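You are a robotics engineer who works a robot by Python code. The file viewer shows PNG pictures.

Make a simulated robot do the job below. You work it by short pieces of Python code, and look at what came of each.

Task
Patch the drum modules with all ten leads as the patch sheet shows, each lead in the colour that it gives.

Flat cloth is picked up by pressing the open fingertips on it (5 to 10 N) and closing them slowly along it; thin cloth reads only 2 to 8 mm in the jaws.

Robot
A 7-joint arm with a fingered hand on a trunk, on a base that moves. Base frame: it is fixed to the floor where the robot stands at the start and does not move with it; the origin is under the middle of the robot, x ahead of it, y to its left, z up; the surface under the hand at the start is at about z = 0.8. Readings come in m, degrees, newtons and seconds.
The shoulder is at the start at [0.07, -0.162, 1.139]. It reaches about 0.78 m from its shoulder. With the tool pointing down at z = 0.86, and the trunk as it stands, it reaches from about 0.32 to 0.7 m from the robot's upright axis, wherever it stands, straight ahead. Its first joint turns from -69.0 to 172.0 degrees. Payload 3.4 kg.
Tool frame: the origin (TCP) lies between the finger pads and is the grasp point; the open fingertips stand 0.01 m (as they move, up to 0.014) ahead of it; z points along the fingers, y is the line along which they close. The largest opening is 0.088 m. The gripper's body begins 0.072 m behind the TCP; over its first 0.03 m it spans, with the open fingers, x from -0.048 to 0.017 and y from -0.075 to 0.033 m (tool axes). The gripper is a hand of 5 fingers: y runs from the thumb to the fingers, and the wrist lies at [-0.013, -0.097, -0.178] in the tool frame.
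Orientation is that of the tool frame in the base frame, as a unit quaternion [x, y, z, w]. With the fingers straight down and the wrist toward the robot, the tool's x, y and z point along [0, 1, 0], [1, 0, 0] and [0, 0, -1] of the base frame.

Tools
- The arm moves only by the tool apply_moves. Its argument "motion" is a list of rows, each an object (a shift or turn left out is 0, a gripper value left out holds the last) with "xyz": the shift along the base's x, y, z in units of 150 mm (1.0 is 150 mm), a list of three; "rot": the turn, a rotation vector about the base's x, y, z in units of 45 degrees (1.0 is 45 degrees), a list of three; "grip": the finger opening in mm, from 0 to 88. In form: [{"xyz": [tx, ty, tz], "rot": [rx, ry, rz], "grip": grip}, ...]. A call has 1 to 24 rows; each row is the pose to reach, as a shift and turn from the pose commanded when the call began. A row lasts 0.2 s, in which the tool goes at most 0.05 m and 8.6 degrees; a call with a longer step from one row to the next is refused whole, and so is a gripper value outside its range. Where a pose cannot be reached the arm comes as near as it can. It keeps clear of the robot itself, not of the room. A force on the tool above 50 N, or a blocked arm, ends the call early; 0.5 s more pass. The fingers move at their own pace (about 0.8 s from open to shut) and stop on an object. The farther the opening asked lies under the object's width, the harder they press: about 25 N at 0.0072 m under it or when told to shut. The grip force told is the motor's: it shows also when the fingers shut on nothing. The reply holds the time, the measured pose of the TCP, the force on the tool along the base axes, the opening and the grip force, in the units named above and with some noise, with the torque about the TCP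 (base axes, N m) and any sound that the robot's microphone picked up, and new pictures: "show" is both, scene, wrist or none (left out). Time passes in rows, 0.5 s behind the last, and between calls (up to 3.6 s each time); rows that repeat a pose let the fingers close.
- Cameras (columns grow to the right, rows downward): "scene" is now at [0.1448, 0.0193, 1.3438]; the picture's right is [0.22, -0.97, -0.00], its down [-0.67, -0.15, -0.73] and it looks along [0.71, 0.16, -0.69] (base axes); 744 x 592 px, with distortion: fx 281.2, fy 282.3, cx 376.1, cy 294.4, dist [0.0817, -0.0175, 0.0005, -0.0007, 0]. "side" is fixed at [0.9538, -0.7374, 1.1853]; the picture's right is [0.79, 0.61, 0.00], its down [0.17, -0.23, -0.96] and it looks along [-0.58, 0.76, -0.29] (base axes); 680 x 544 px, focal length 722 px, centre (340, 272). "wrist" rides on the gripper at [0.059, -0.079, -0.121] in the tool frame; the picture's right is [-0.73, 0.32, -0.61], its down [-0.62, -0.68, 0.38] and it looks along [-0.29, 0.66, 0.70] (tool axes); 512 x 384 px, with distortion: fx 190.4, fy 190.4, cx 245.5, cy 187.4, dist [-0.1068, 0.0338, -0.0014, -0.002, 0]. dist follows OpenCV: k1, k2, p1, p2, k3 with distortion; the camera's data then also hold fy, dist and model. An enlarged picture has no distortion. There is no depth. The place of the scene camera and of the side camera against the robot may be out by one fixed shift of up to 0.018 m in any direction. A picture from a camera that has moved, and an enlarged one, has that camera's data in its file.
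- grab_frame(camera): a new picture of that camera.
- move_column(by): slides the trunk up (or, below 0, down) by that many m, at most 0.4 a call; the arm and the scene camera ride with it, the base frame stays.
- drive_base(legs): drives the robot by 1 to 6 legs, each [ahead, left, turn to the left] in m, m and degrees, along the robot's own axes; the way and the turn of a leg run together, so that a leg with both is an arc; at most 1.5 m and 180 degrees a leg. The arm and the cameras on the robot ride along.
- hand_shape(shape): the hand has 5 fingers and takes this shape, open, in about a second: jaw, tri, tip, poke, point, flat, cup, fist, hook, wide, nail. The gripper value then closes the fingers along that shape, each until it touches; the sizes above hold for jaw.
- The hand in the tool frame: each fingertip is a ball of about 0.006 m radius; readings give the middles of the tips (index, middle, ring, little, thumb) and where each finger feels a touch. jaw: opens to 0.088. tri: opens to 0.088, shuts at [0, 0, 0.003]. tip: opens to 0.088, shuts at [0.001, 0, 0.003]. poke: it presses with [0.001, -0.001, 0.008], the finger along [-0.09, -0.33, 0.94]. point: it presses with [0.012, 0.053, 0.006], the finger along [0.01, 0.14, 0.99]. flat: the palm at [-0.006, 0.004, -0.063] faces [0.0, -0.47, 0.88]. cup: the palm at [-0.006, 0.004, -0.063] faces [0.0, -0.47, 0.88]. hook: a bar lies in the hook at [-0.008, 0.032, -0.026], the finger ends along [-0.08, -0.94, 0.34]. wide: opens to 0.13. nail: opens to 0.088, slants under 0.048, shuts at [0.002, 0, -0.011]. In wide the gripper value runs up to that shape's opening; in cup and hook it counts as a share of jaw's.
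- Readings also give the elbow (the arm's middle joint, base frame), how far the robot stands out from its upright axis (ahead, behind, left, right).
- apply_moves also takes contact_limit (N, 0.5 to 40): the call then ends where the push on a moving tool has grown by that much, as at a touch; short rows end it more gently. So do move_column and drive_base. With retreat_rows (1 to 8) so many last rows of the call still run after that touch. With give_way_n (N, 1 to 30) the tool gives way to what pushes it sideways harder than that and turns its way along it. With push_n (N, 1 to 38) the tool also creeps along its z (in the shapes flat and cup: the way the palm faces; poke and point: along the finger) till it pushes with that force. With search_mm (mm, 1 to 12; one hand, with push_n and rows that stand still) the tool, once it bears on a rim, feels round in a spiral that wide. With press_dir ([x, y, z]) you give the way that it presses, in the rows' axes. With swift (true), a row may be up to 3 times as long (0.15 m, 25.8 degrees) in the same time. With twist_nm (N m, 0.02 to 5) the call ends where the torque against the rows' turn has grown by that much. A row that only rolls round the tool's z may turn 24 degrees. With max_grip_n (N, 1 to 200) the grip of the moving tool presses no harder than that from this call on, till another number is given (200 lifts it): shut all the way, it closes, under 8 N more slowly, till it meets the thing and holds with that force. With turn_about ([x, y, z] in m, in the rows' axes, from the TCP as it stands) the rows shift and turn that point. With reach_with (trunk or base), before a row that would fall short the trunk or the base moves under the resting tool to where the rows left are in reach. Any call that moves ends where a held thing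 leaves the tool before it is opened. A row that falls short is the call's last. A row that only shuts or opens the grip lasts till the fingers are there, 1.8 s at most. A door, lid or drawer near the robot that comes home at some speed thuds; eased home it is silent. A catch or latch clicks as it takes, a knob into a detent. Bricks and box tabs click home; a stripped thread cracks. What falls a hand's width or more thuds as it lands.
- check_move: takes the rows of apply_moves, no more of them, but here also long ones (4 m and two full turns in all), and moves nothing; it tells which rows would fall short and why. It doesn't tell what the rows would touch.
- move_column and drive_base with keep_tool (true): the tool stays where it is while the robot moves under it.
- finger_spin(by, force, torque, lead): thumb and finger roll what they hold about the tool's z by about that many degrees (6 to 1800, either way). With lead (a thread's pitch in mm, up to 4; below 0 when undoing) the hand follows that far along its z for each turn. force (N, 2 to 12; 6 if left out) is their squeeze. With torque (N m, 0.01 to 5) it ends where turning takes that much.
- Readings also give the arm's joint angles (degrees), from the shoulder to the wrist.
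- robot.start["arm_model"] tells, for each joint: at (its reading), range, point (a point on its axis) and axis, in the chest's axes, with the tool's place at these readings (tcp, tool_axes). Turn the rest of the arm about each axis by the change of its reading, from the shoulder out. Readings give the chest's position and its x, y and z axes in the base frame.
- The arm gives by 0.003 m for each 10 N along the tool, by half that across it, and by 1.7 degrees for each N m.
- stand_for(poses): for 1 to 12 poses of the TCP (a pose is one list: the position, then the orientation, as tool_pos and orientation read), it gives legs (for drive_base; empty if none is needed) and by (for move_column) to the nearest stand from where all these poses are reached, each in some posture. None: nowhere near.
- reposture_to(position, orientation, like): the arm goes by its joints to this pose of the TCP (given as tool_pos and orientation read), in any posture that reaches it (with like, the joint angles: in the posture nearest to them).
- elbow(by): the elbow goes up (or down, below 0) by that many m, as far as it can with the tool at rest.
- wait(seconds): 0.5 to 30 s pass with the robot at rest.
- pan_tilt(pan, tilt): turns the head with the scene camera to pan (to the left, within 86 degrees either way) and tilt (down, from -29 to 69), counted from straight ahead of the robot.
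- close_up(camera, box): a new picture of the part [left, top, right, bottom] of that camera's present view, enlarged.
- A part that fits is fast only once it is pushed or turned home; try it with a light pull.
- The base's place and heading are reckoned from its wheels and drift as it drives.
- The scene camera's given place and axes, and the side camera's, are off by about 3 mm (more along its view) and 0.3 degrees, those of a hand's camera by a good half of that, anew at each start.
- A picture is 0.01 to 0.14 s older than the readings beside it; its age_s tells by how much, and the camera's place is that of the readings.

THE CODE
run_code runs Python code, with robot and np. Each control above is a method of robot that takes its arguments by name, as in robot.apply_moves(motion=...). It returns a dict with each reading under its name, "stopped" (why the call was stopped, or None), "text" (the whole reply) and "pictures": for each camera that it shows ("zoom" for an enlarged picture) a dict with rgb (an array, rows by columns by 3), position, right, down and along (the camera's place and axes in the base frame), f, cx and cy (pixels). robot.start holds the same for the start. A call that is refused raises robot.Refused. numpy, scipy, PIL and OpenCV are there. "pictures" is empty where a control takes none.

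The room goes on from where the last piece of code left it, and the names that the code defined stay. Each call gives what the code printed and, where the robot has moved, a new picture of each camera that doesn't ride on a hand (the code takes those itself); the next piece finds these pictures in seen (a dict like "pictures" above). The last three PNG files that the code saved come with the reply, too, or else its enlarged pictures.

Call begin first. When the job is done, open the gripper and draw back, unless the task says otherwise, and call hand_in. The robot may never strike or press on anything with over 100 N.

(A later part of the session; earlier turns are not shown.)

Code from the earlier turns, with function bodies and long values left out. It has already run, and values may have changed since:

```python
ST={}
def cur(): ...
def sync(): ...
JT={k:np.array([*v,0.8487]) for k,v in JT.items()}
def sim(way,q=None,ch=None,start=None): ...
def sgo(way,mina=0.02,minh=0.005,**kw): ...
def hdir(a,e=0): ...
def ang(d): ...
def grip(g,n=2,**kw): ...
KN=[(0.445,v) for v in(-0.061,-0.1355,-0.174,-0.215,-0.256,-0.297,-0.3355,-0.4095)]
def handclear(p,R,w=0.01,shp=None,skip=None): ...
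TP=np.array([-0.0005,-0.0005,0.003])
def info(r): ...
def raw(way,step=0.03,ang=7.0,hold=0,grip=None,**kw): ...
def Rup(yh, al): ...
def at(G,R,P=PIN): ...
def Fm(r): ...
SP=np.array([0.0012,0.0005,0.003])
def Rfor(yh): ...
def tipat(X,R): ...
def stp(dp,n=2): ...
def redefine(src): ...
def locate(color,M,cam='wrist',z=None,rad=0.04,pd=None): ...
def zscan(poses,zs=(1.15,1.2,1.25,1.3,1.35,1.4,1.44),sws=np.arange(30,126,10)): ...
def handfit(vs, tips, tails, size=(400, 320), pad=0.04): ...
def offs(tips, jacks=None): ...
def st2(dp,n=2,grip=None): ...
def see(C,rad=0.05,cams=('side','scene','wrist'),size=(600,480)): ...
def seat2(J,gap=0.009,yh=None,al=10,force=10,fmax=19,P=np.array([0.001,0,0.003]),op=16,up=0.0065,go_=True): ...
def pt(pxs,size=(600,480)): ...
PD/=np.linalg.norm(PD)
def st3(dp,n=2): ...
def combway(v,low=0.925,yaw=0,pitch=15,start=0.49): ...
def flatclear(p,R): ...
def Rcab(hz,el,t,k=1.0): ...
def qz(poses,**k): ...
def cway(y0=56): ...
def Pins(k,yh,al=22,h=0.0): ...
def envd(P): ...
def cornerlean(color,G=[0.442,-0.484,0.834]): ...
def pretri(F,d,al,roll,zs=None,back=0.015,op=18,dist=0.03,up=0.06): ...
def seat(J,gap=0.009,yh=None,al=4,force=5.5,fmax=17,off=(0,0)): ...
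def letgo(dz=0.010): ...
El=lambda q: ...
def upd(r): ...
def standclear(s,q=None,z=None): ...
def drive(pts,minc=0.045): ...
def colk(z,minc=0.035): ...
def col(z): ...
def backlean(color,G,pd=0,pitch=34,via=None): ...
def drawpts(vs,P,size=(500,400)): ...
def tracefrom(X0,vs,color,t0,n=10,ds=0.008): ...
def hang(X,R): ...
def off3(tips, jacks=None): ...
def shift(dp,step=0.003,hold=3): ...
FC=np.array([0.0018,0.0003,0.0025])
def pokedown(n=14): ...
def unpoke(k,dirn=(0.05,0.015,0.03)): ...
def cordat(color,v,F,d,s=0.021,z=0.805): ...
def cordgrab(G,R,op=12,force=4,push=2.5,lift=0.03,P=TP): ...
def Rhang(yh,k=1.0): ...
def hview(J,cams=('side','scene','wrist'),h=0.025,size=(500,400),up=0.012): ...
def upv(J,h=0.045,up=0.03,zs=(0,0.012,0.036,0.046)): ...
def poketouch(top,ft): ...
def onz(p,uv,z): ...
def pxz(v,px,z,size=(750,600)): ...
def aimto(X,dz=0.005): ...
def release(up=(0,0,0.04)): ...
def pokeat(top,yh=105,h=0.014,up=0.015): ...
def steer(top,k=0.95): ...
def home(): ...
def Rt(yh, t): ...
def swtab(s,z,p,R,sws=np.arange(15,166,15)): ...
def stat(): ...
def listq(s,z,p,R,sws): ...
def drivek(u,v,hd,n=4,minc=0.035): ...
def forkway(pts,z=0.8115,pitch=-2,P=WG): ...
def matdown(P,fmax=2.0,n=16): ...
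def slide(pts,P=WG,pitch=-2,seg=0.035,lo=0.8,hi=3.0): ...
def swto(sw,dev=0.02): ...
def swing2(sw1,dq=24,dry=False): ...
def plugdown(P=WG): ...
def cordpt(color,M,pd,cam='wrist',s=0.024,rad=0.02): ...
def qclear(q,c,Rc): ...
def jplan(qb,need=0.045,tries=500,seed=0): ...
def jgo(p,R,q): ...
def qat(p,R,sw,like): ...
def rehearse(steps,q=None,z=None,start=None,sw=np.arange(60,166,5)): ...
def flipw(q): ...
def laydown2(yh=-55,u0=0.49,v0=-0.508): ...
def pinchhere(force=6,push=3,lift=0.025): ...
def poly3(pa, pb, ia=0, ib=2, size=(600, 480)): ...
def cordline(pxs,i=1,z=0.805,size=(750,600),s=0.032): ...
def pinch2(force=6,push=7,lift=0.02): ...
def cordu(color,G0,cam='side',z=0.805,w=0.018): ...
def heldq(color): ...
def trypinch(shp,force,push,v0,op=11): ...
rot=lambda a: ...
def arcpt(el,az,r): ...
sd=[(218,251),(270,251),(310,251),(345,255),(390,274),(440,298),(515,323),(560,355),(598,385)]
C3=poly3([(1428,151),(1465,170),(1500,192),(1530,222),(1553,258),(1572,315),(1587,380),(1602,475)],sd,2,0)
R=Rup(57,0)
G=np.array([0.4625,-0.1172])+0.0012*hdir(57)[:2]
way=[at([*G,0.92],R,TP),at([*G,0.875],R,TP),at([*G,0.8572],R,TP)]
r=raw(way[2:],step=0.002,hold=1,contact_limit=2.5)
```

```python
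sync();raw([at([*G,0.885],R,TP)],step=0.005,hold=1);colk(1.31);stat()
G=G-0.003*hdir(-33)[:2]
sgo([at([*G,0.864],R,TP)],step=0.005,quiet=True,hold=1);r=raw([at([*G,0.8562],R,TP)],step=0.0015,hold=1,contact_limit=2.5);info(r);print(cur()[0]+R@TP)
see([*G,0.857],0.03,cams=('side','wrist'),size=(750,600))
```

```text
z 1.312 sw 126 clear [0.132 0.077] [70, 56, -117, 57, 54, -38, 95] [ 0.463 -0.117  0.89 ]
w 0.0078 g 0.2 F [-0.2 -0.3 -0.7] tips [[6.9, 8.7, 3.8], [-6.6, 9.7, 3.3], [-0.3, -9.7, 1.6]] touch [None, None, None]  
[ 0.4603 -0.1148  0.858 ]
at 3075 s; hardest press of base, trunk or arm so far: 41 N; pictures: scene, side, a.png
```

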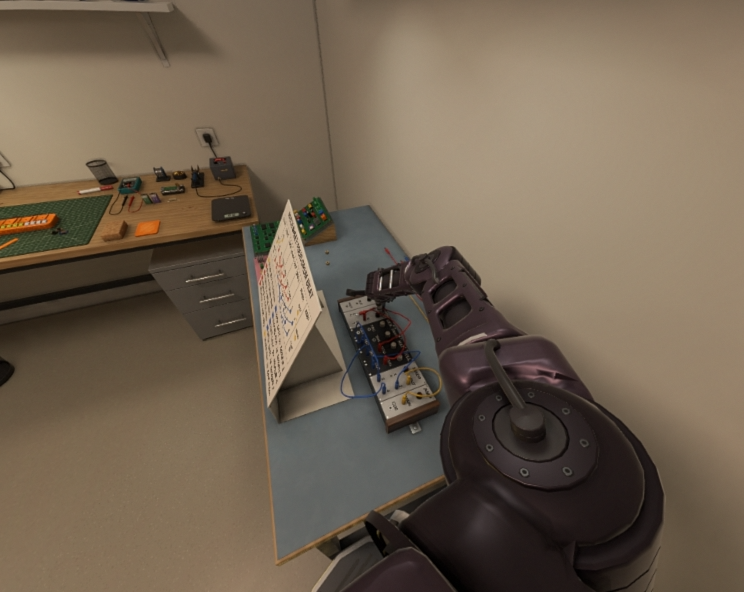

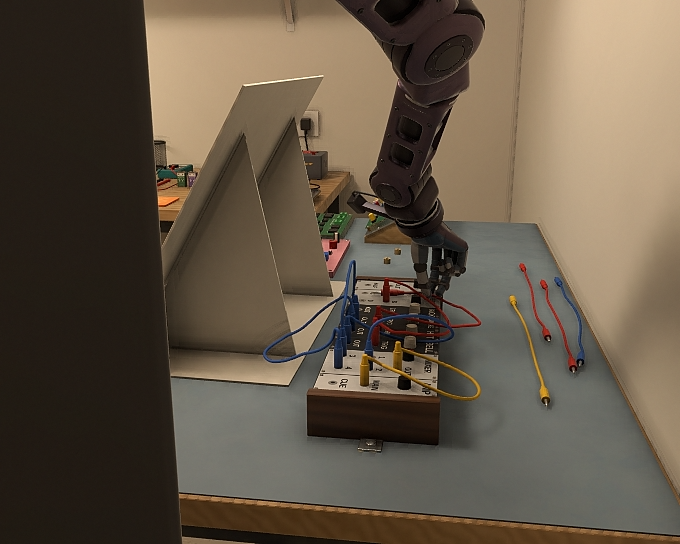

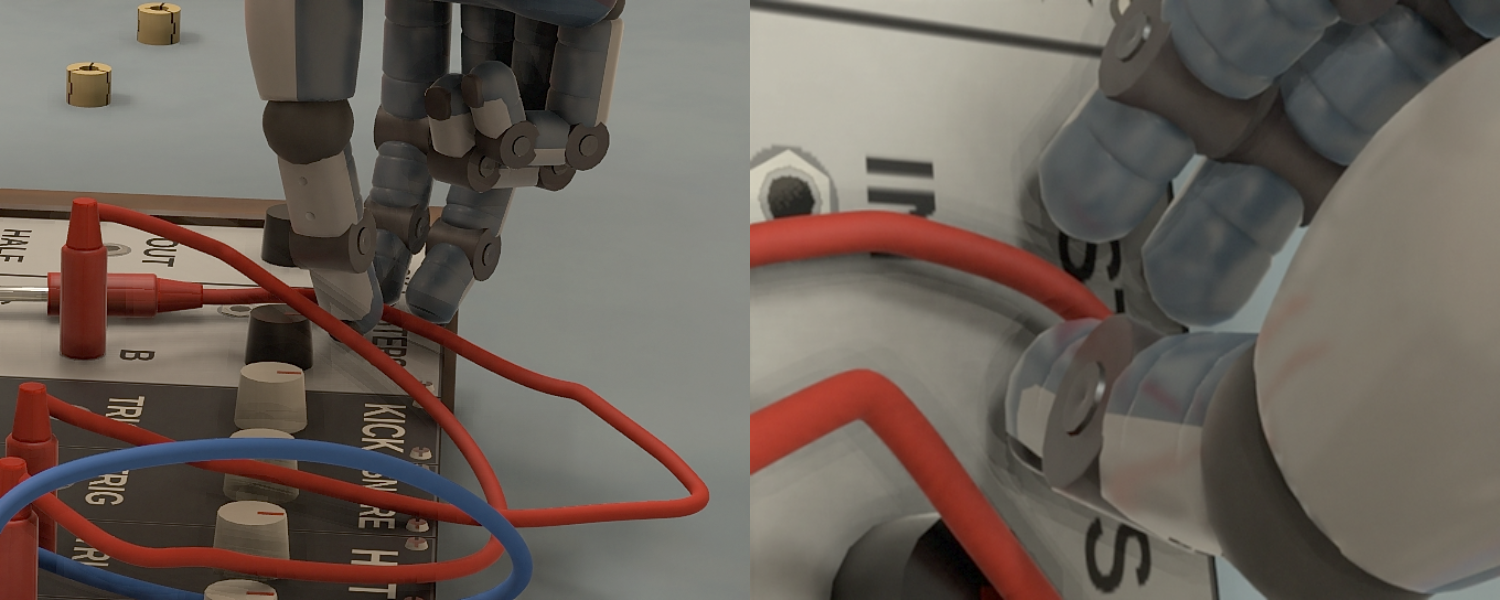

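```python
for i in range(4):
    r=shift([0,0,-0.0007],hold=1)
    if Fm(r)[2]>1.2: break
print(cur()[0]+R@TP,Fm(r));r=grip(0,7,max_grip_n=5);info(r)
p,_=ST['cmd'];r=raw([(p+[0.002,0.003,0.02],R),(p+[0.002,0.006,0.068],R)],step=0.004,hold=4);info(r);print(heldq('r'));stat()
see(cur()[0]+[-0.025,0.0,-0.03],0.06)
```

```text
[ 0.4588 -0.1144  0.8577] [-0.0673  0.2695  1.8008]
w 0.0000 g 5.0 F [0.8 0.8 4.7] tips [[6.2, 0.8, 3.0], [-7.1, 2.3, 3.9], [0.2, -8.0, 3.8]] touch [None, [-9.5, 1.5, 10.7], [2.4, -10.7, 10.3]]  
w 0.0000 g 4.5 F [ 0.2 -0.  -0.8] tips [[7.6, -2.3, 1.9], [-6.9, 3.3, 5.3], [-0.5, -5.8, 3.7]] touch [None, None, None]  
954
z 1.314 sw 120 clear [0.114 0.116] [75, 59, -114, 61, 54, -44, 90] [ 0.462 -0.111  0.927]
at 3082 s; hardest press of base, trunk or arm so far: 41 N; pictures: scene, side, a.png
```

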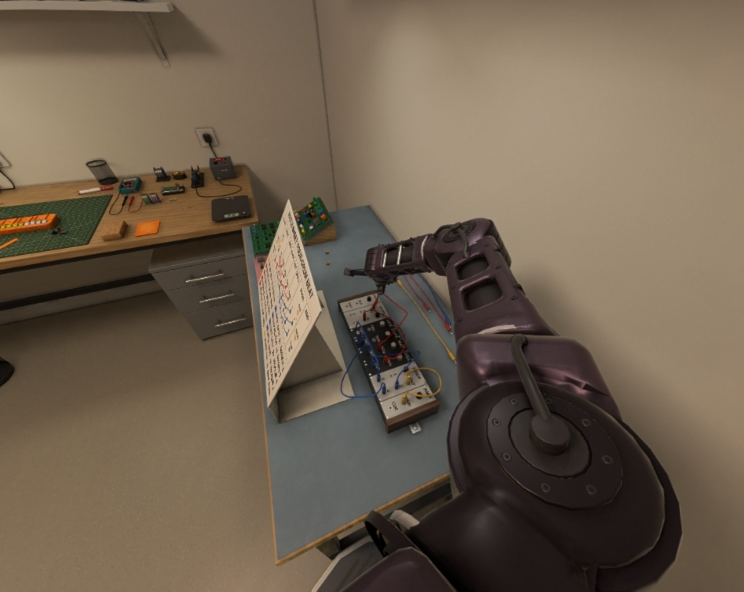

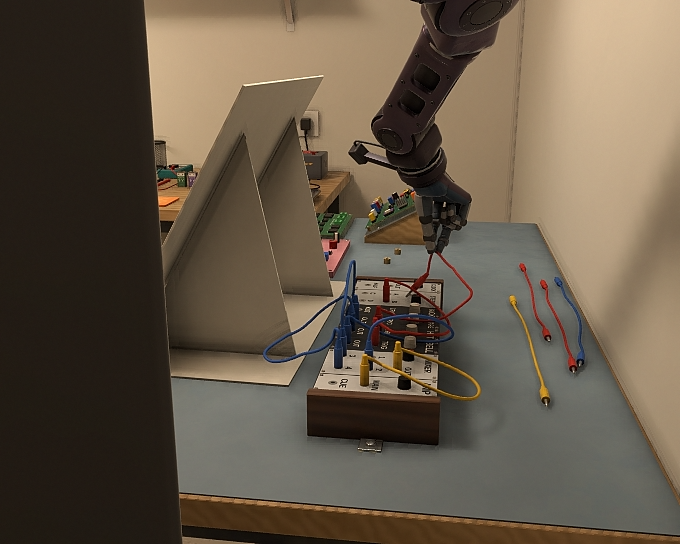

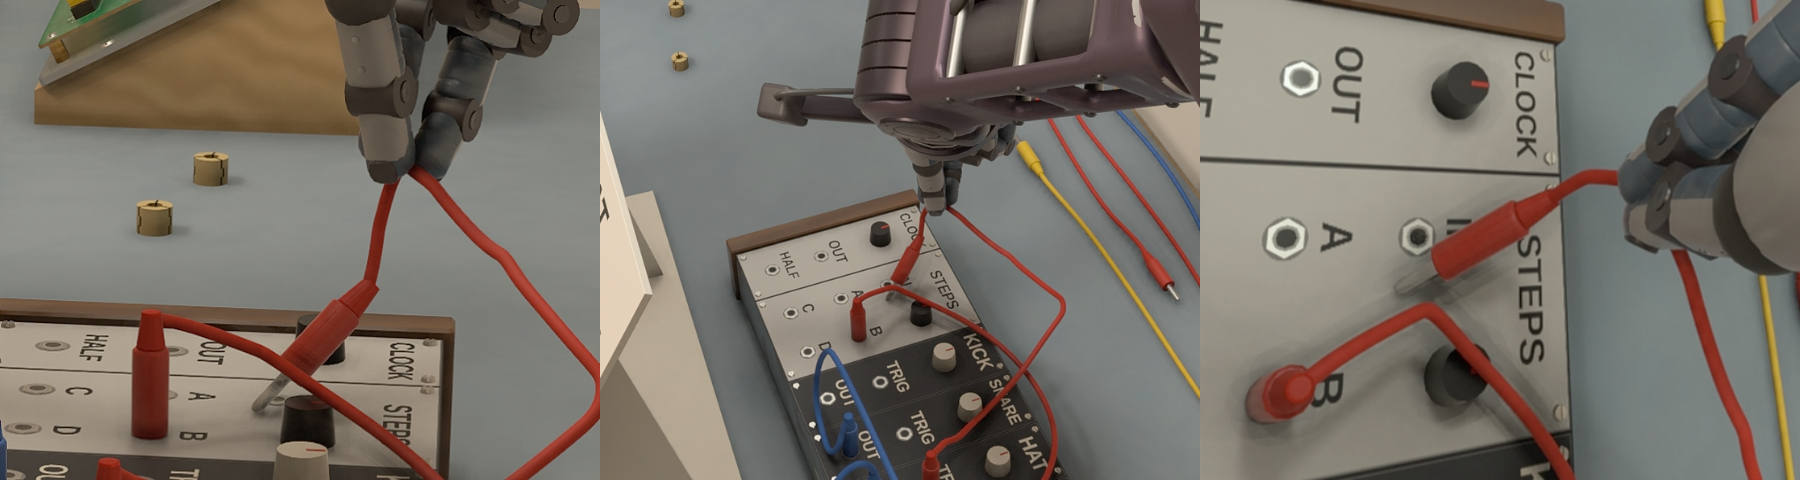

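```python
J=JT['D']
way=[at([0.457,-0.105,0.952],Rup(62,0),TP),at([0.40,-0.112,0.952],Rup(78,0),TP),at([0.378,-0.138,0.95],Rup(85,0),TP)];print(sim(way),handclear(*way[-1],0,'tri')[0])
sgo(way,step=0.004,ang=2,hold=6,quiet=True);print(heldq('r'));stat();hview(J,h=0.04,up=0.025)
```

```text
{'q': array([  80.,   65., -115.,   81.,   46.,  -38.,   79.]), 'arm': 0.075, 'hand': 0.059, 'marg': 32, 'err': 0.0, 'jump': 7, 'sw': 116} (55.2, 'sheet', [62, -86, -128])
839
z 1.309 sw 117 clear [0.072 0.057] [83, 65, -118, 82, 47, -39, 80] [ 0.376 -0.138  0.954]
side [249 348] scene [258 300] wrist [193 229]
at 3091 s; hardest press of base, trunk or arm so far: 41 N; pictures: scene, side, a.png
```

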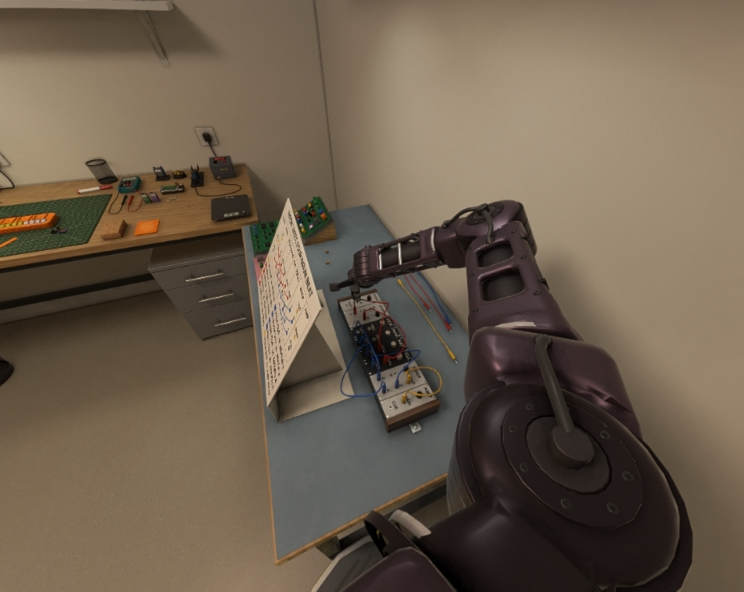

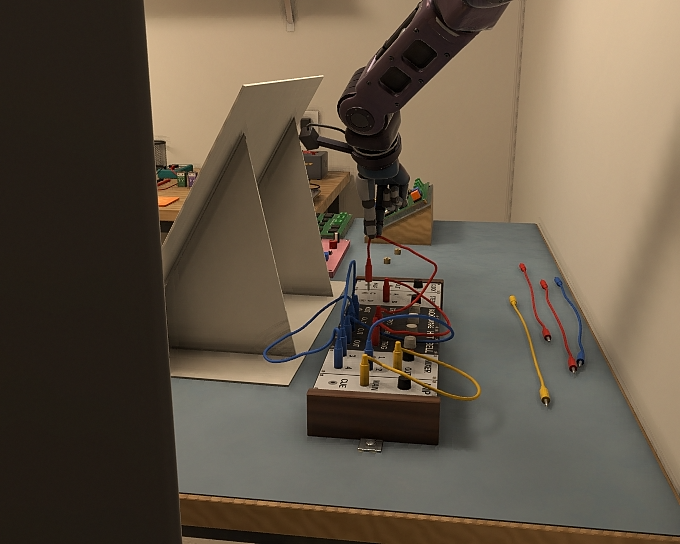

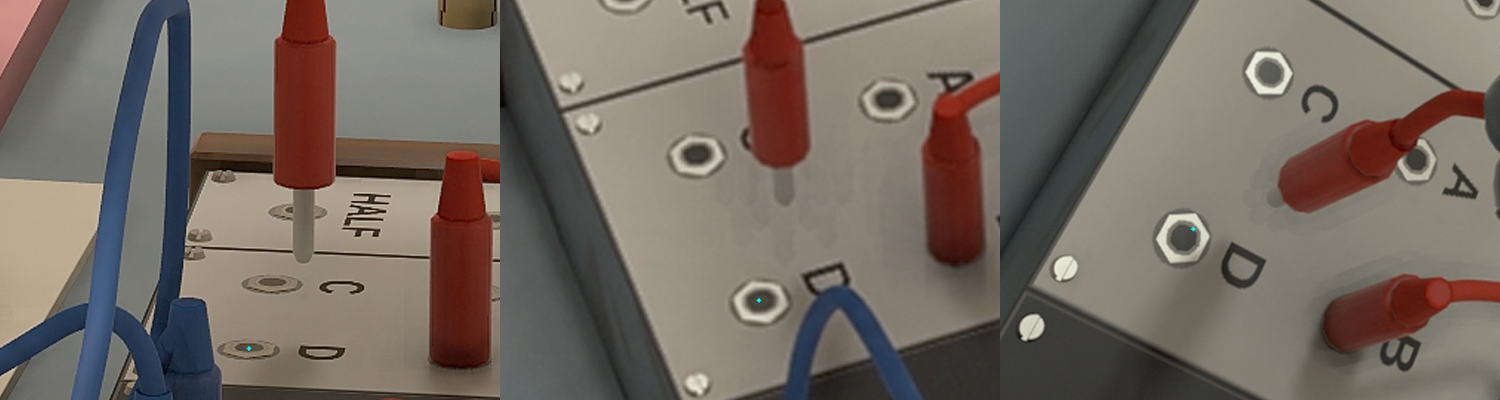

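```python
d=off3([(303,262),(285,203),(272,198)],[(249,348),(260,302),(182,238)])
shift([-d[0],-d[1],0.003-d[2]],step=0.0015,hold=6);hview(J,h=0.016,up=0.008)
```

```text
tip - jack [ 7.8  9.  12. ] [0.2 0.2 0.2]
side [249 318] scene [257 280] wrist [199 225]
at 3094 s; hardest press of base, trunk or arm so far: 41 N; pictures: scene, side, a.png
```

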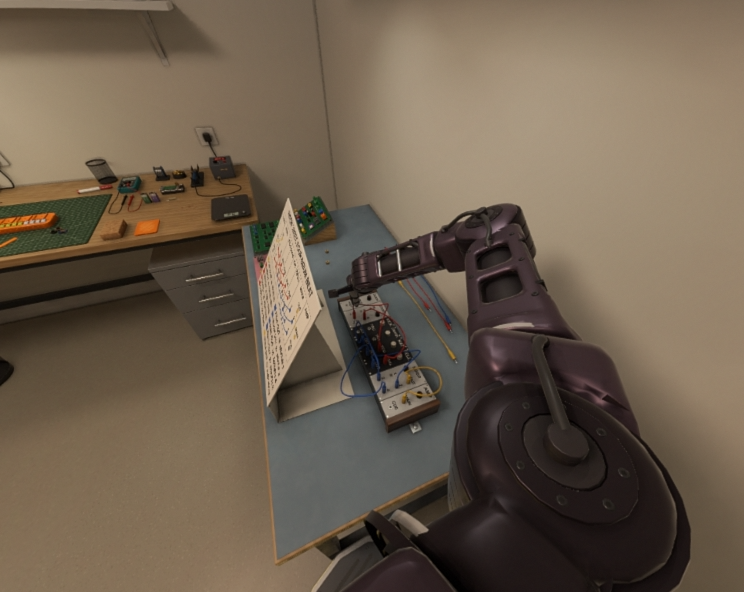

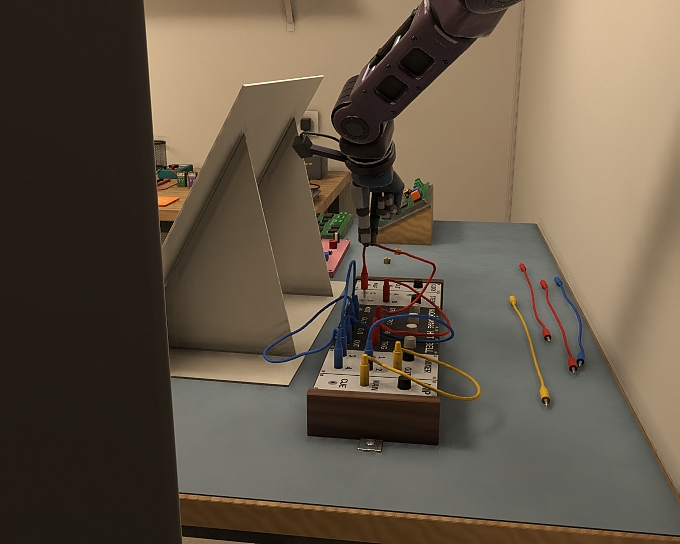

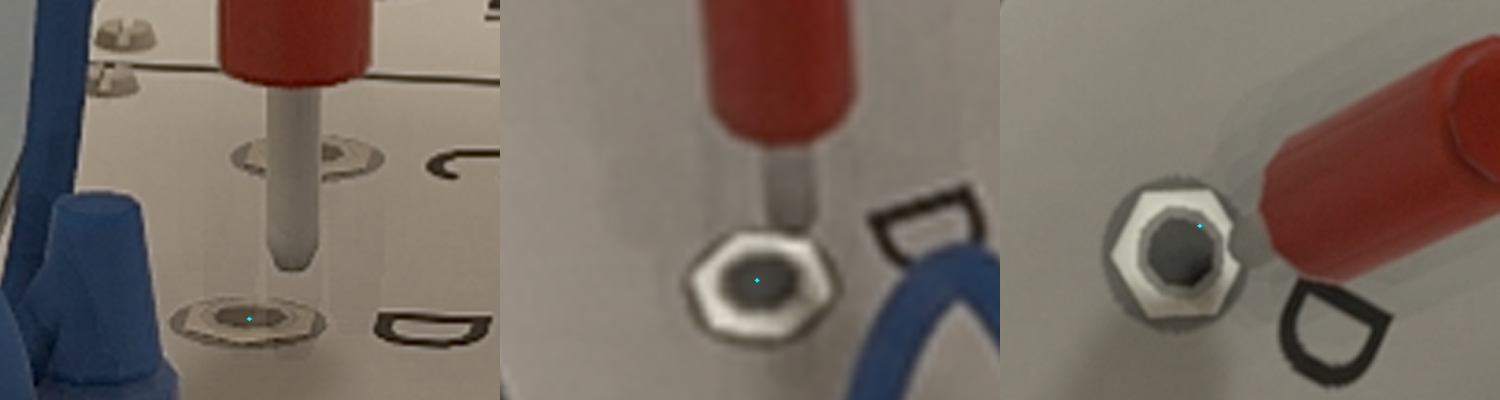

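```python
import inspect
J=JT['D'];hview(J,h=0.016,up=0.008);stat()
```

```text
side [249 318] scene [257 280] wrist [199 225] 
z 1.309 sw 117 clear [0.068 0.047] [81, 64, -117, 84, 43, -40, 83] [ 0.37  -0.147  0.944]
at 3094 s; hardest press of base, trunk or arm so far: 41 N; pictures: a.png
```

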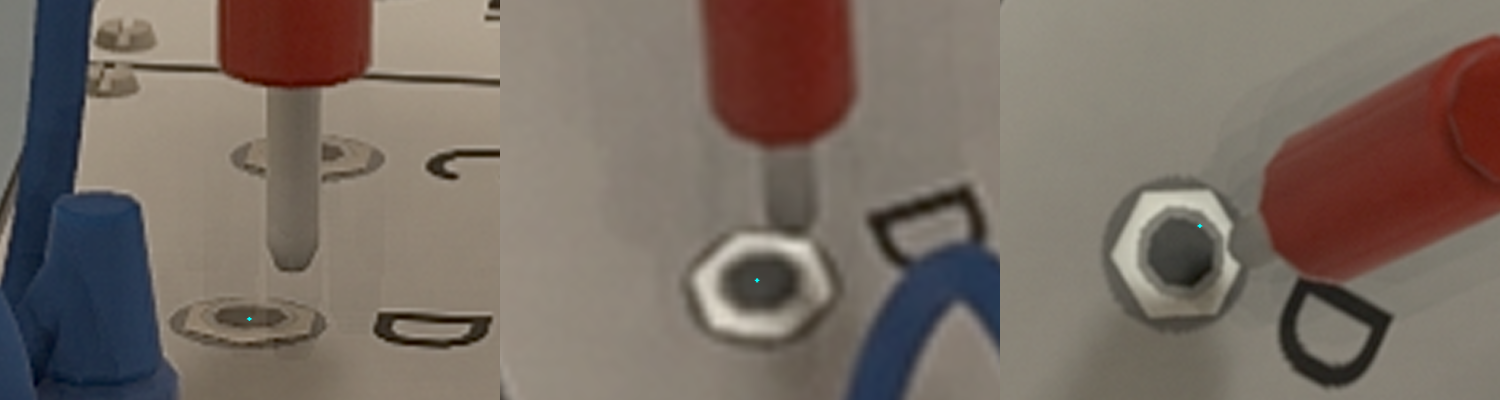

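```python
d=off3([(292,269),(291,228),(240,243)],[(249,317),(259,281),(180,252)])
shift(-d+[0,0,0.0013],step=0.001,hold=5);hview(J,h=0.016,up=0.008)
```

```text
tip - jack [2.6 1.3 2.9] [0.1 0.1 0.1]
side [249 318] scene [257 280] wrist [199 225]
at 3096 s; hardest press of base, trunk or arm so far: 41 N; pictures: scene, side, a.png
```

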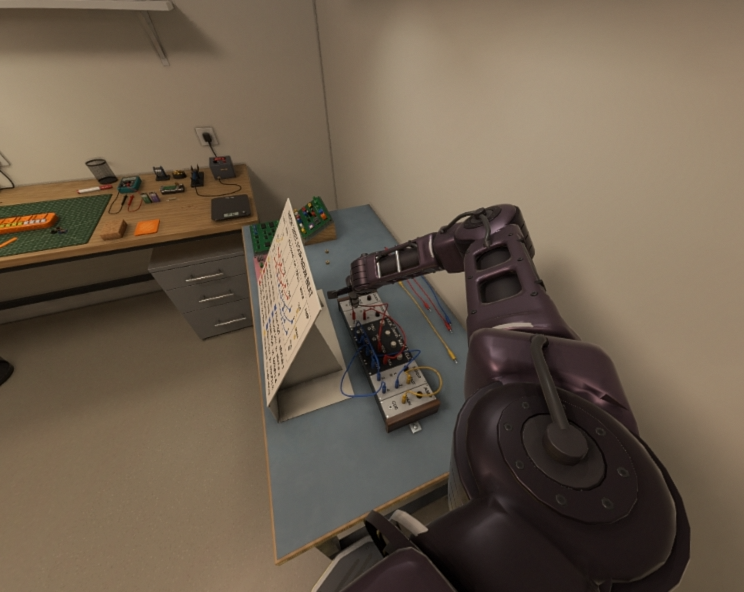

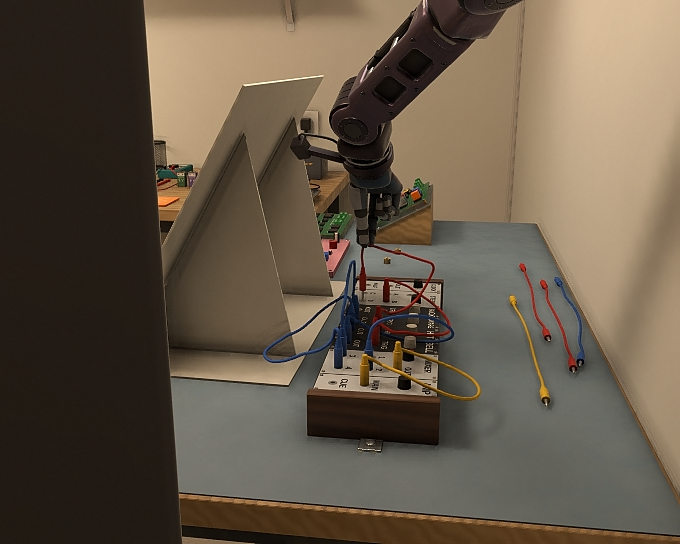

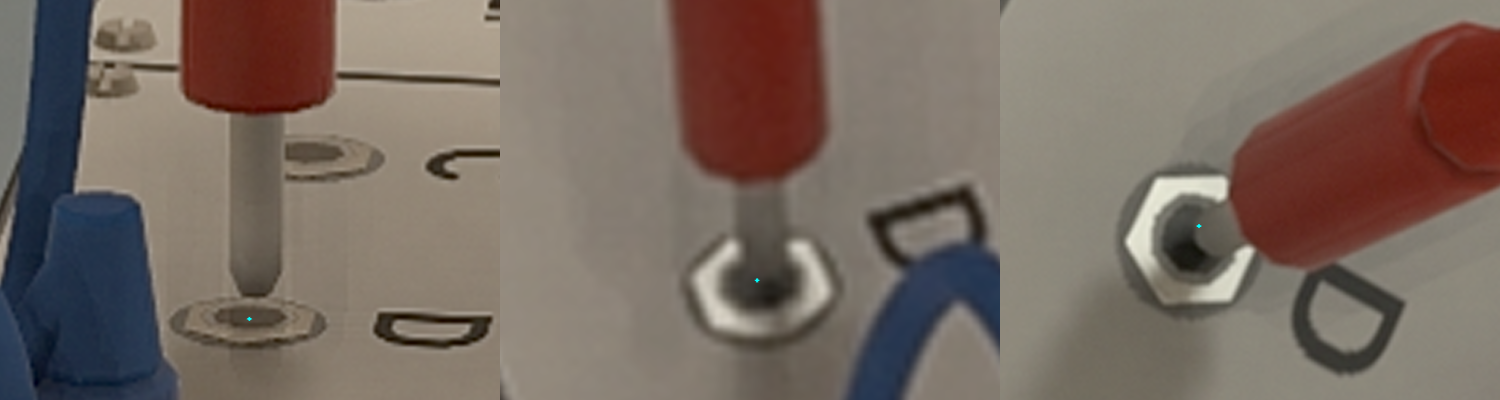

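```python
d=off3([(255,295),None,(211,232)],[(249,317),None,(191,240)])
shift([-d[0],-d[1],0],step=0.001,hold=3)
p,R=ST['cmd'];r=raw([(p+[0,0,-0.007],R)],step=0.01,hold=3);info(r);upv(J)
```

```text
tip - jack [0.4 0.5 1.4] [0.1 0.1]
w 0.0000 g 5.1 F [-0.1 -0.6  0.7] tips [[7.6, -2.3, 1.9], [-6.9, 3.3, 5.3], [-0.5, -5.8, 3.7]] touch [None, None, None]  
side [248 358] scene [259 307] wrist [179 235]
at 3098 s; hardest press of base, trunk or arm so far: 41 N; pictures: scene, side, a.png
```

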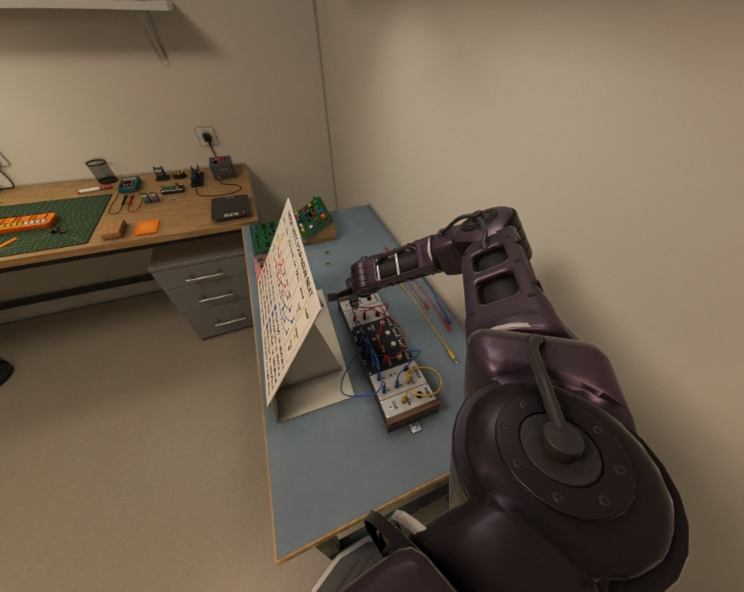

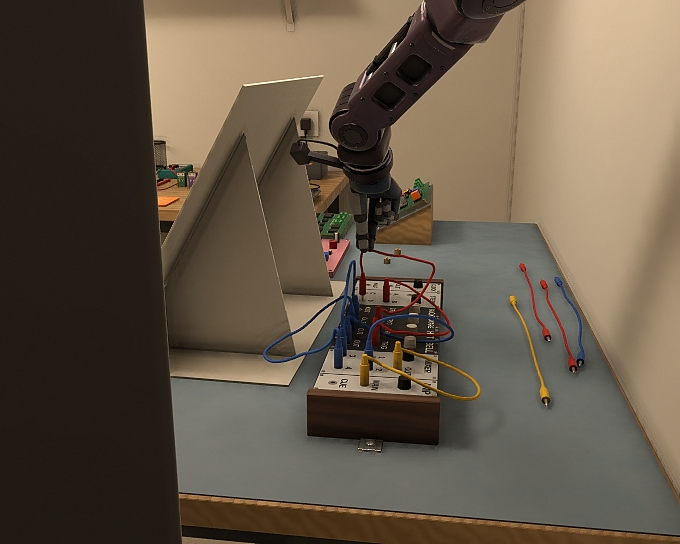

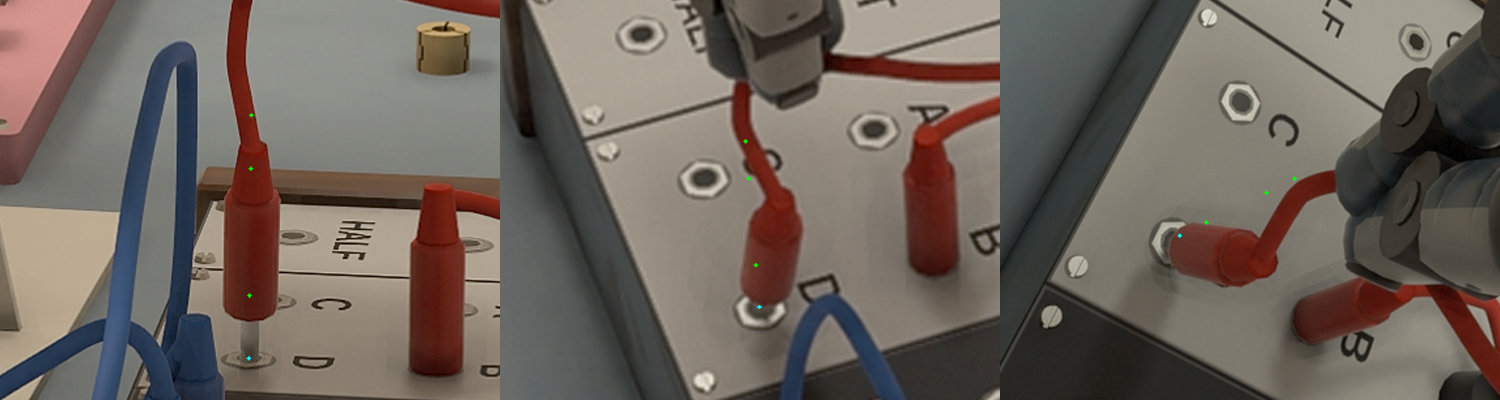

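```python
top=off3([(254,143),(283,192),(268,262)],[(249,358),(259,310),(170,240)])
pm,Rm=cur();G=pm+Rm@TP;print(((G-J)*1e3).round(1),np.linalg.norm(G-J-top),ang(Rm[:,1]))
see((0.43,-0.18,0.90),0.12)
```

```text
tip - jack [  2.5 -13.1  45.2] [0.7 0.6 0.4]
[  3.  -13.9  84.4] 0.039233163175860584 84.78042701445058
at 3098 s; hardest press of base, trunk or arm so far: 41 N; pictures: a.png
```

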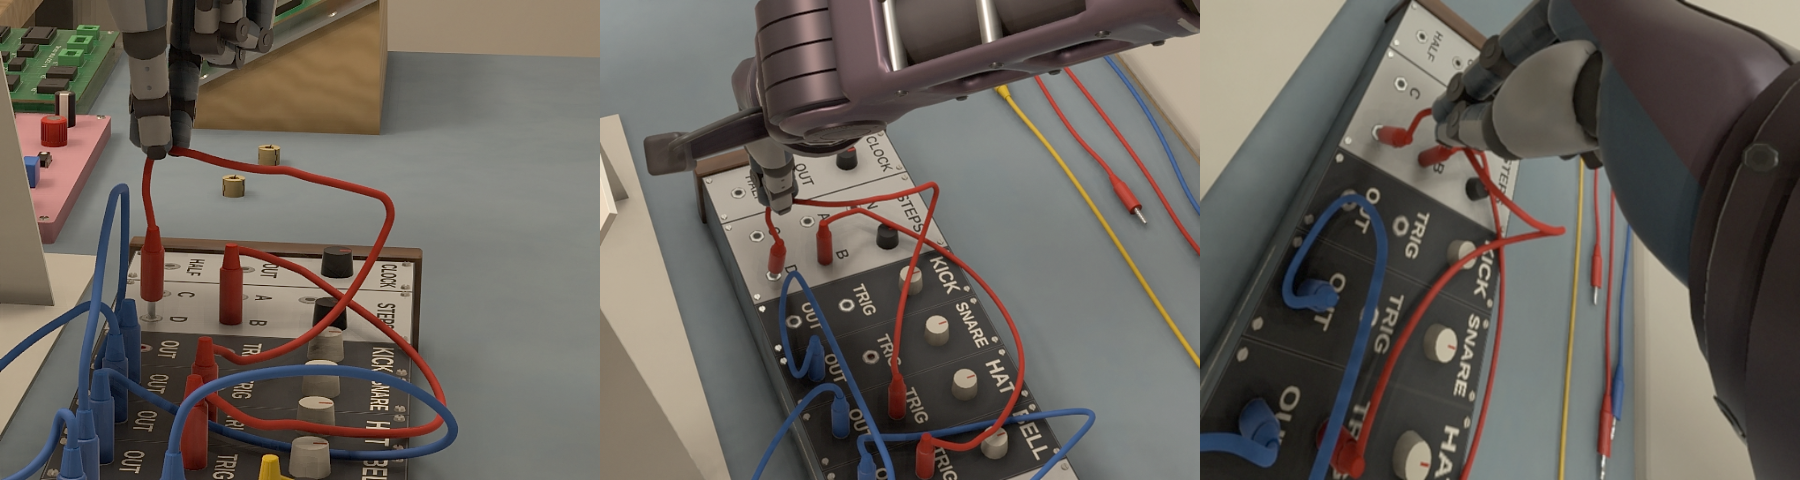

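```python
def arcover(topc,head,es,rad=0.036,step=0.004):
    p,R=ST['cmd'];way=[]
    for e in es:
        G=J+topc+rad*np.array([np.cos(np.radians(e))*np.cos(np.radians(head)),np.cos(np.radians(e))*np.sin(np.radians(head)),np.sin(np.radians(e))])
        way.append(at(G,R,TP))
    print(sim(way));r=raw(way,step=step,hold=2,contact_limit=3);info(r)
arcover(np.array([0.004,-0.010,0.045]),10,[78,65,52],rad=0.037);upv(J,h=0.06,up=0.035)
```

```text
{'q': array([  78.,   64., -118.,   78.,   43.,  -34.,   82.]), 'arm': 0.079, 'hand': 0.053, 'marg': 29, 'err': 0.0, 'jump': 3, 'sw': 120}
w 0.0000 g 4.6 F [-0.6  0.  -0. ] tips [[7.6, -2.3, 1.9], [-6.9, 3.3, 5.3], [-0.5, -5.8, 3.7]] touch [None, None, None]  
side [249 338] scene [258 293] wrist [197 234]
at 3100 s; hardest press of base, trunk or arm so far: 41 N; pictures: scene, side, a.png
```

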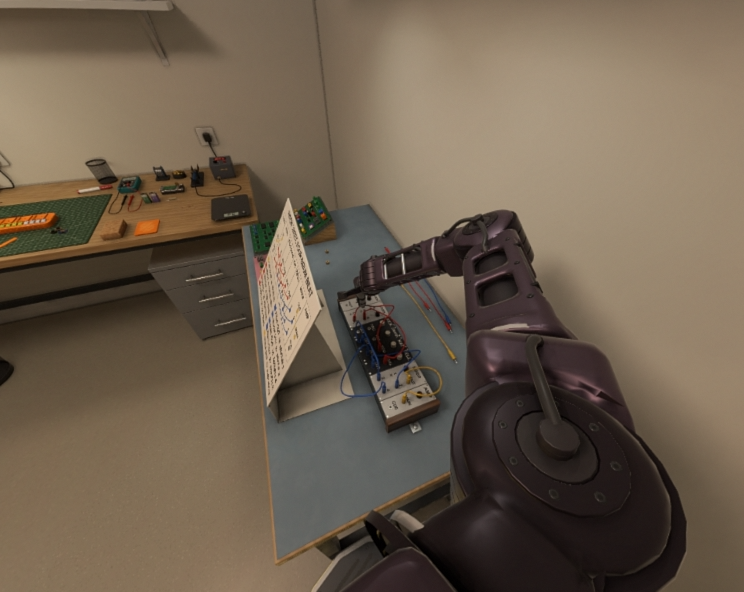

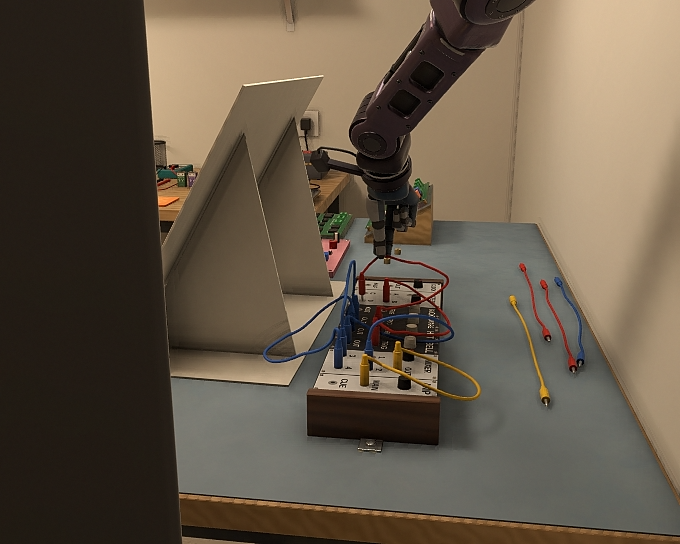

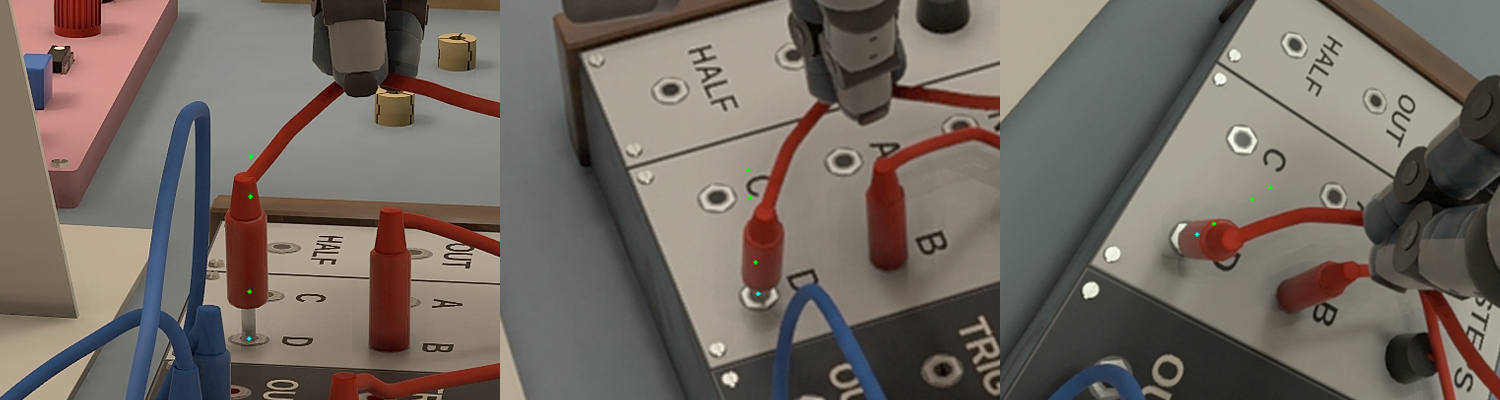

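```python
top=off3([(245,175),(266,208),(232,240)],[(249,338),(259,296),(187,239)])
arcover(np.array([0.002,-0.008,0.045]),15,[38,26,16],rad=0.039);upv(J,h=0.07,up=0.035)
```

```text
tip - jack [ -0.  -12.2  45. ] [0.2 0.8 0.7]
{'q': array([  75.,   62., -117.,   72.,   45.,  -29.,   81.]), 'arm': 0.102, 'hand': 0.072, 'marg': 30, 'err': 0.0, 'jump': 4, 'sw': 123}
w 0.0000 g 5.1 F [ 0.1 -0.9  0.4] tips [[7.6, -2.3, 1.9], [-6.9, 3.3, 5.3], [-0.5, -5.8, 3.7]] touch [None, None, None]  
side [249 318] scene [257 280] wrist [208 231]
at 3102 s; hardest press of base, trunk or arm so far: 41 N; pictures: scene, side, a.png
```

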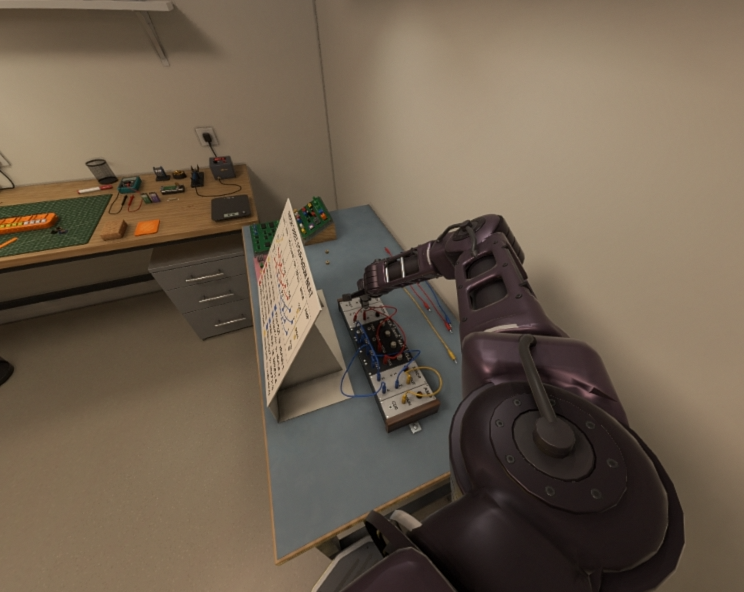

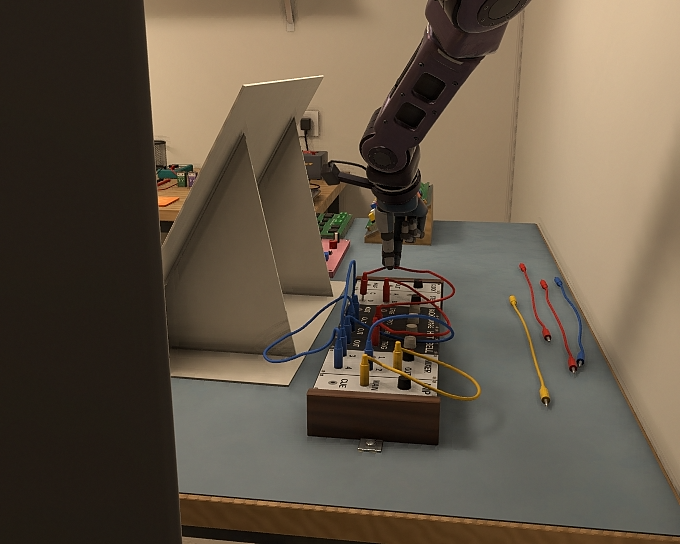

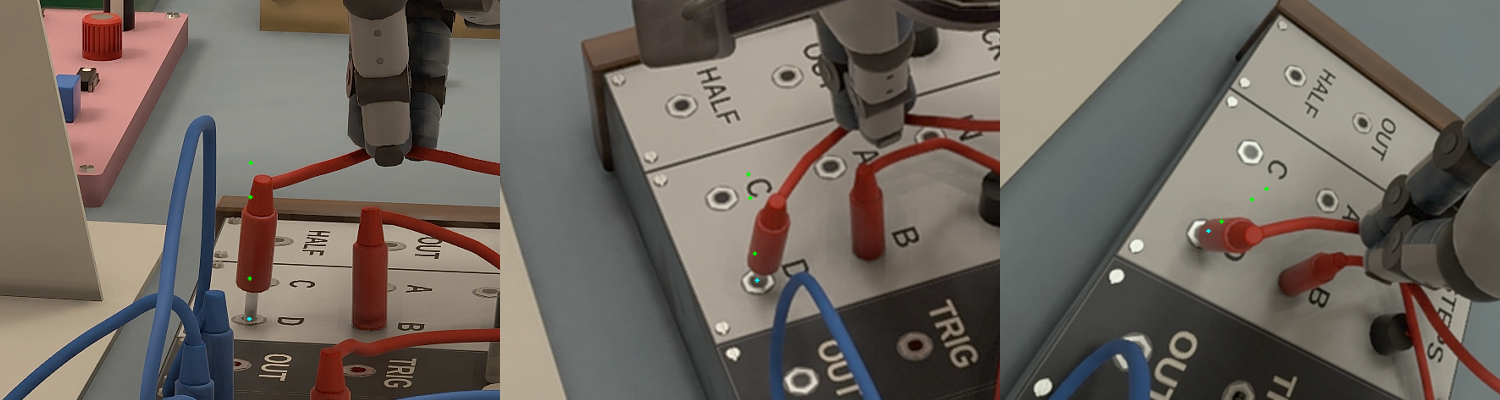

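```python
for w in (4,7,11): r=grip(w,2)
info(r);upv(J,h=0.07,up=0.035)
```

```text
w 0.0098 g 0.0 F [ 0.8  0.7 -0.4] tips [[7.4, 10.9, 2.8], [-7.1, 10.7, 3.8], [-0.1, -11.8, 3.1]] touch [None, None, None]  
side [249 318] scene [257 280] wrist [208 231]
at 3106 s; hardest press of base, trunk or arm so far: 41 N; pictures: scene, side, a.png
```

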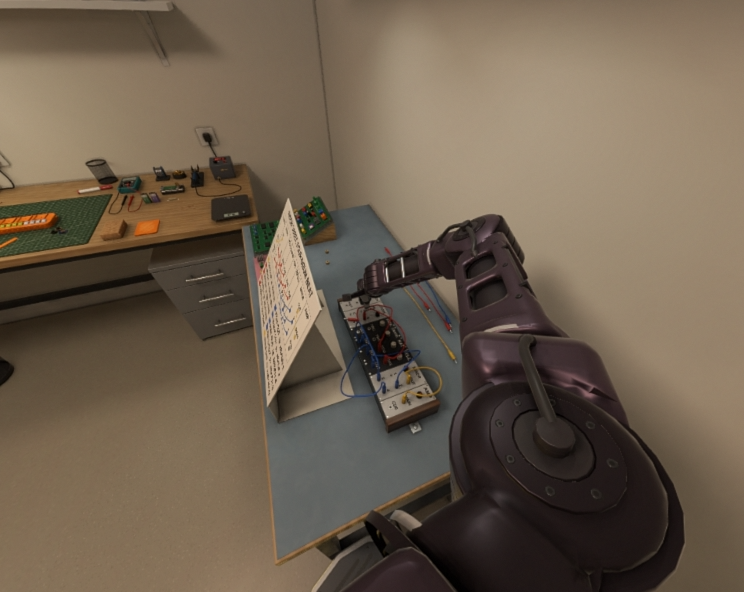

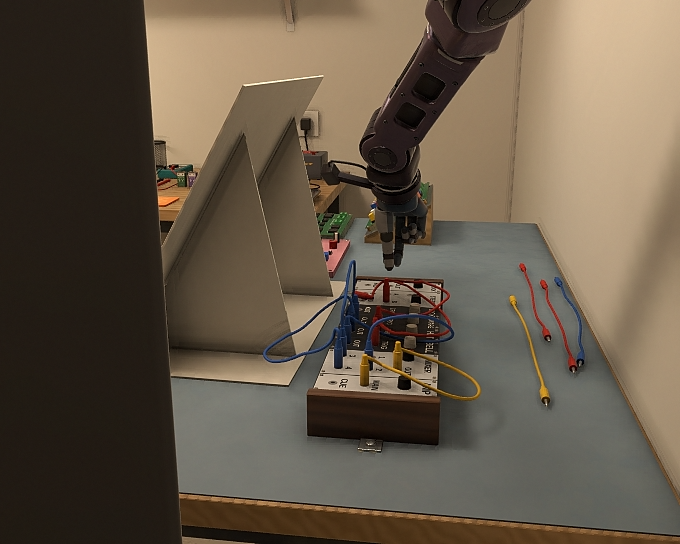

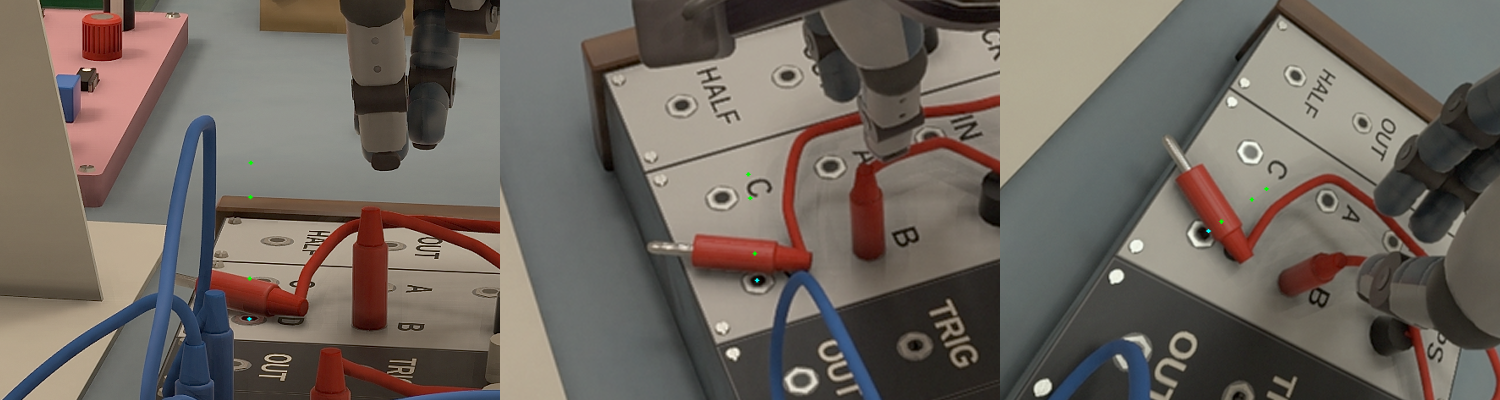

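```python
p,R=ST['cmd'];r=raw([(p+[0,0.0,0.03],R)],step=0.008,hold=2,contact_limit=3)
see((0.385,-0.125,0.865),0.065)
print(TP,SP,FC,PD)
```

```text
[-0.0005 -0.0005  0.003 ] [0.0012 0.0005 0.003 ] [0.0018 0.0003 0.0025] [-0.09   -0.3299  0.9397]
at 3108 s; hardest press of base, trunk or arm so far: 41 N; pictures: scene, side, a.png
```

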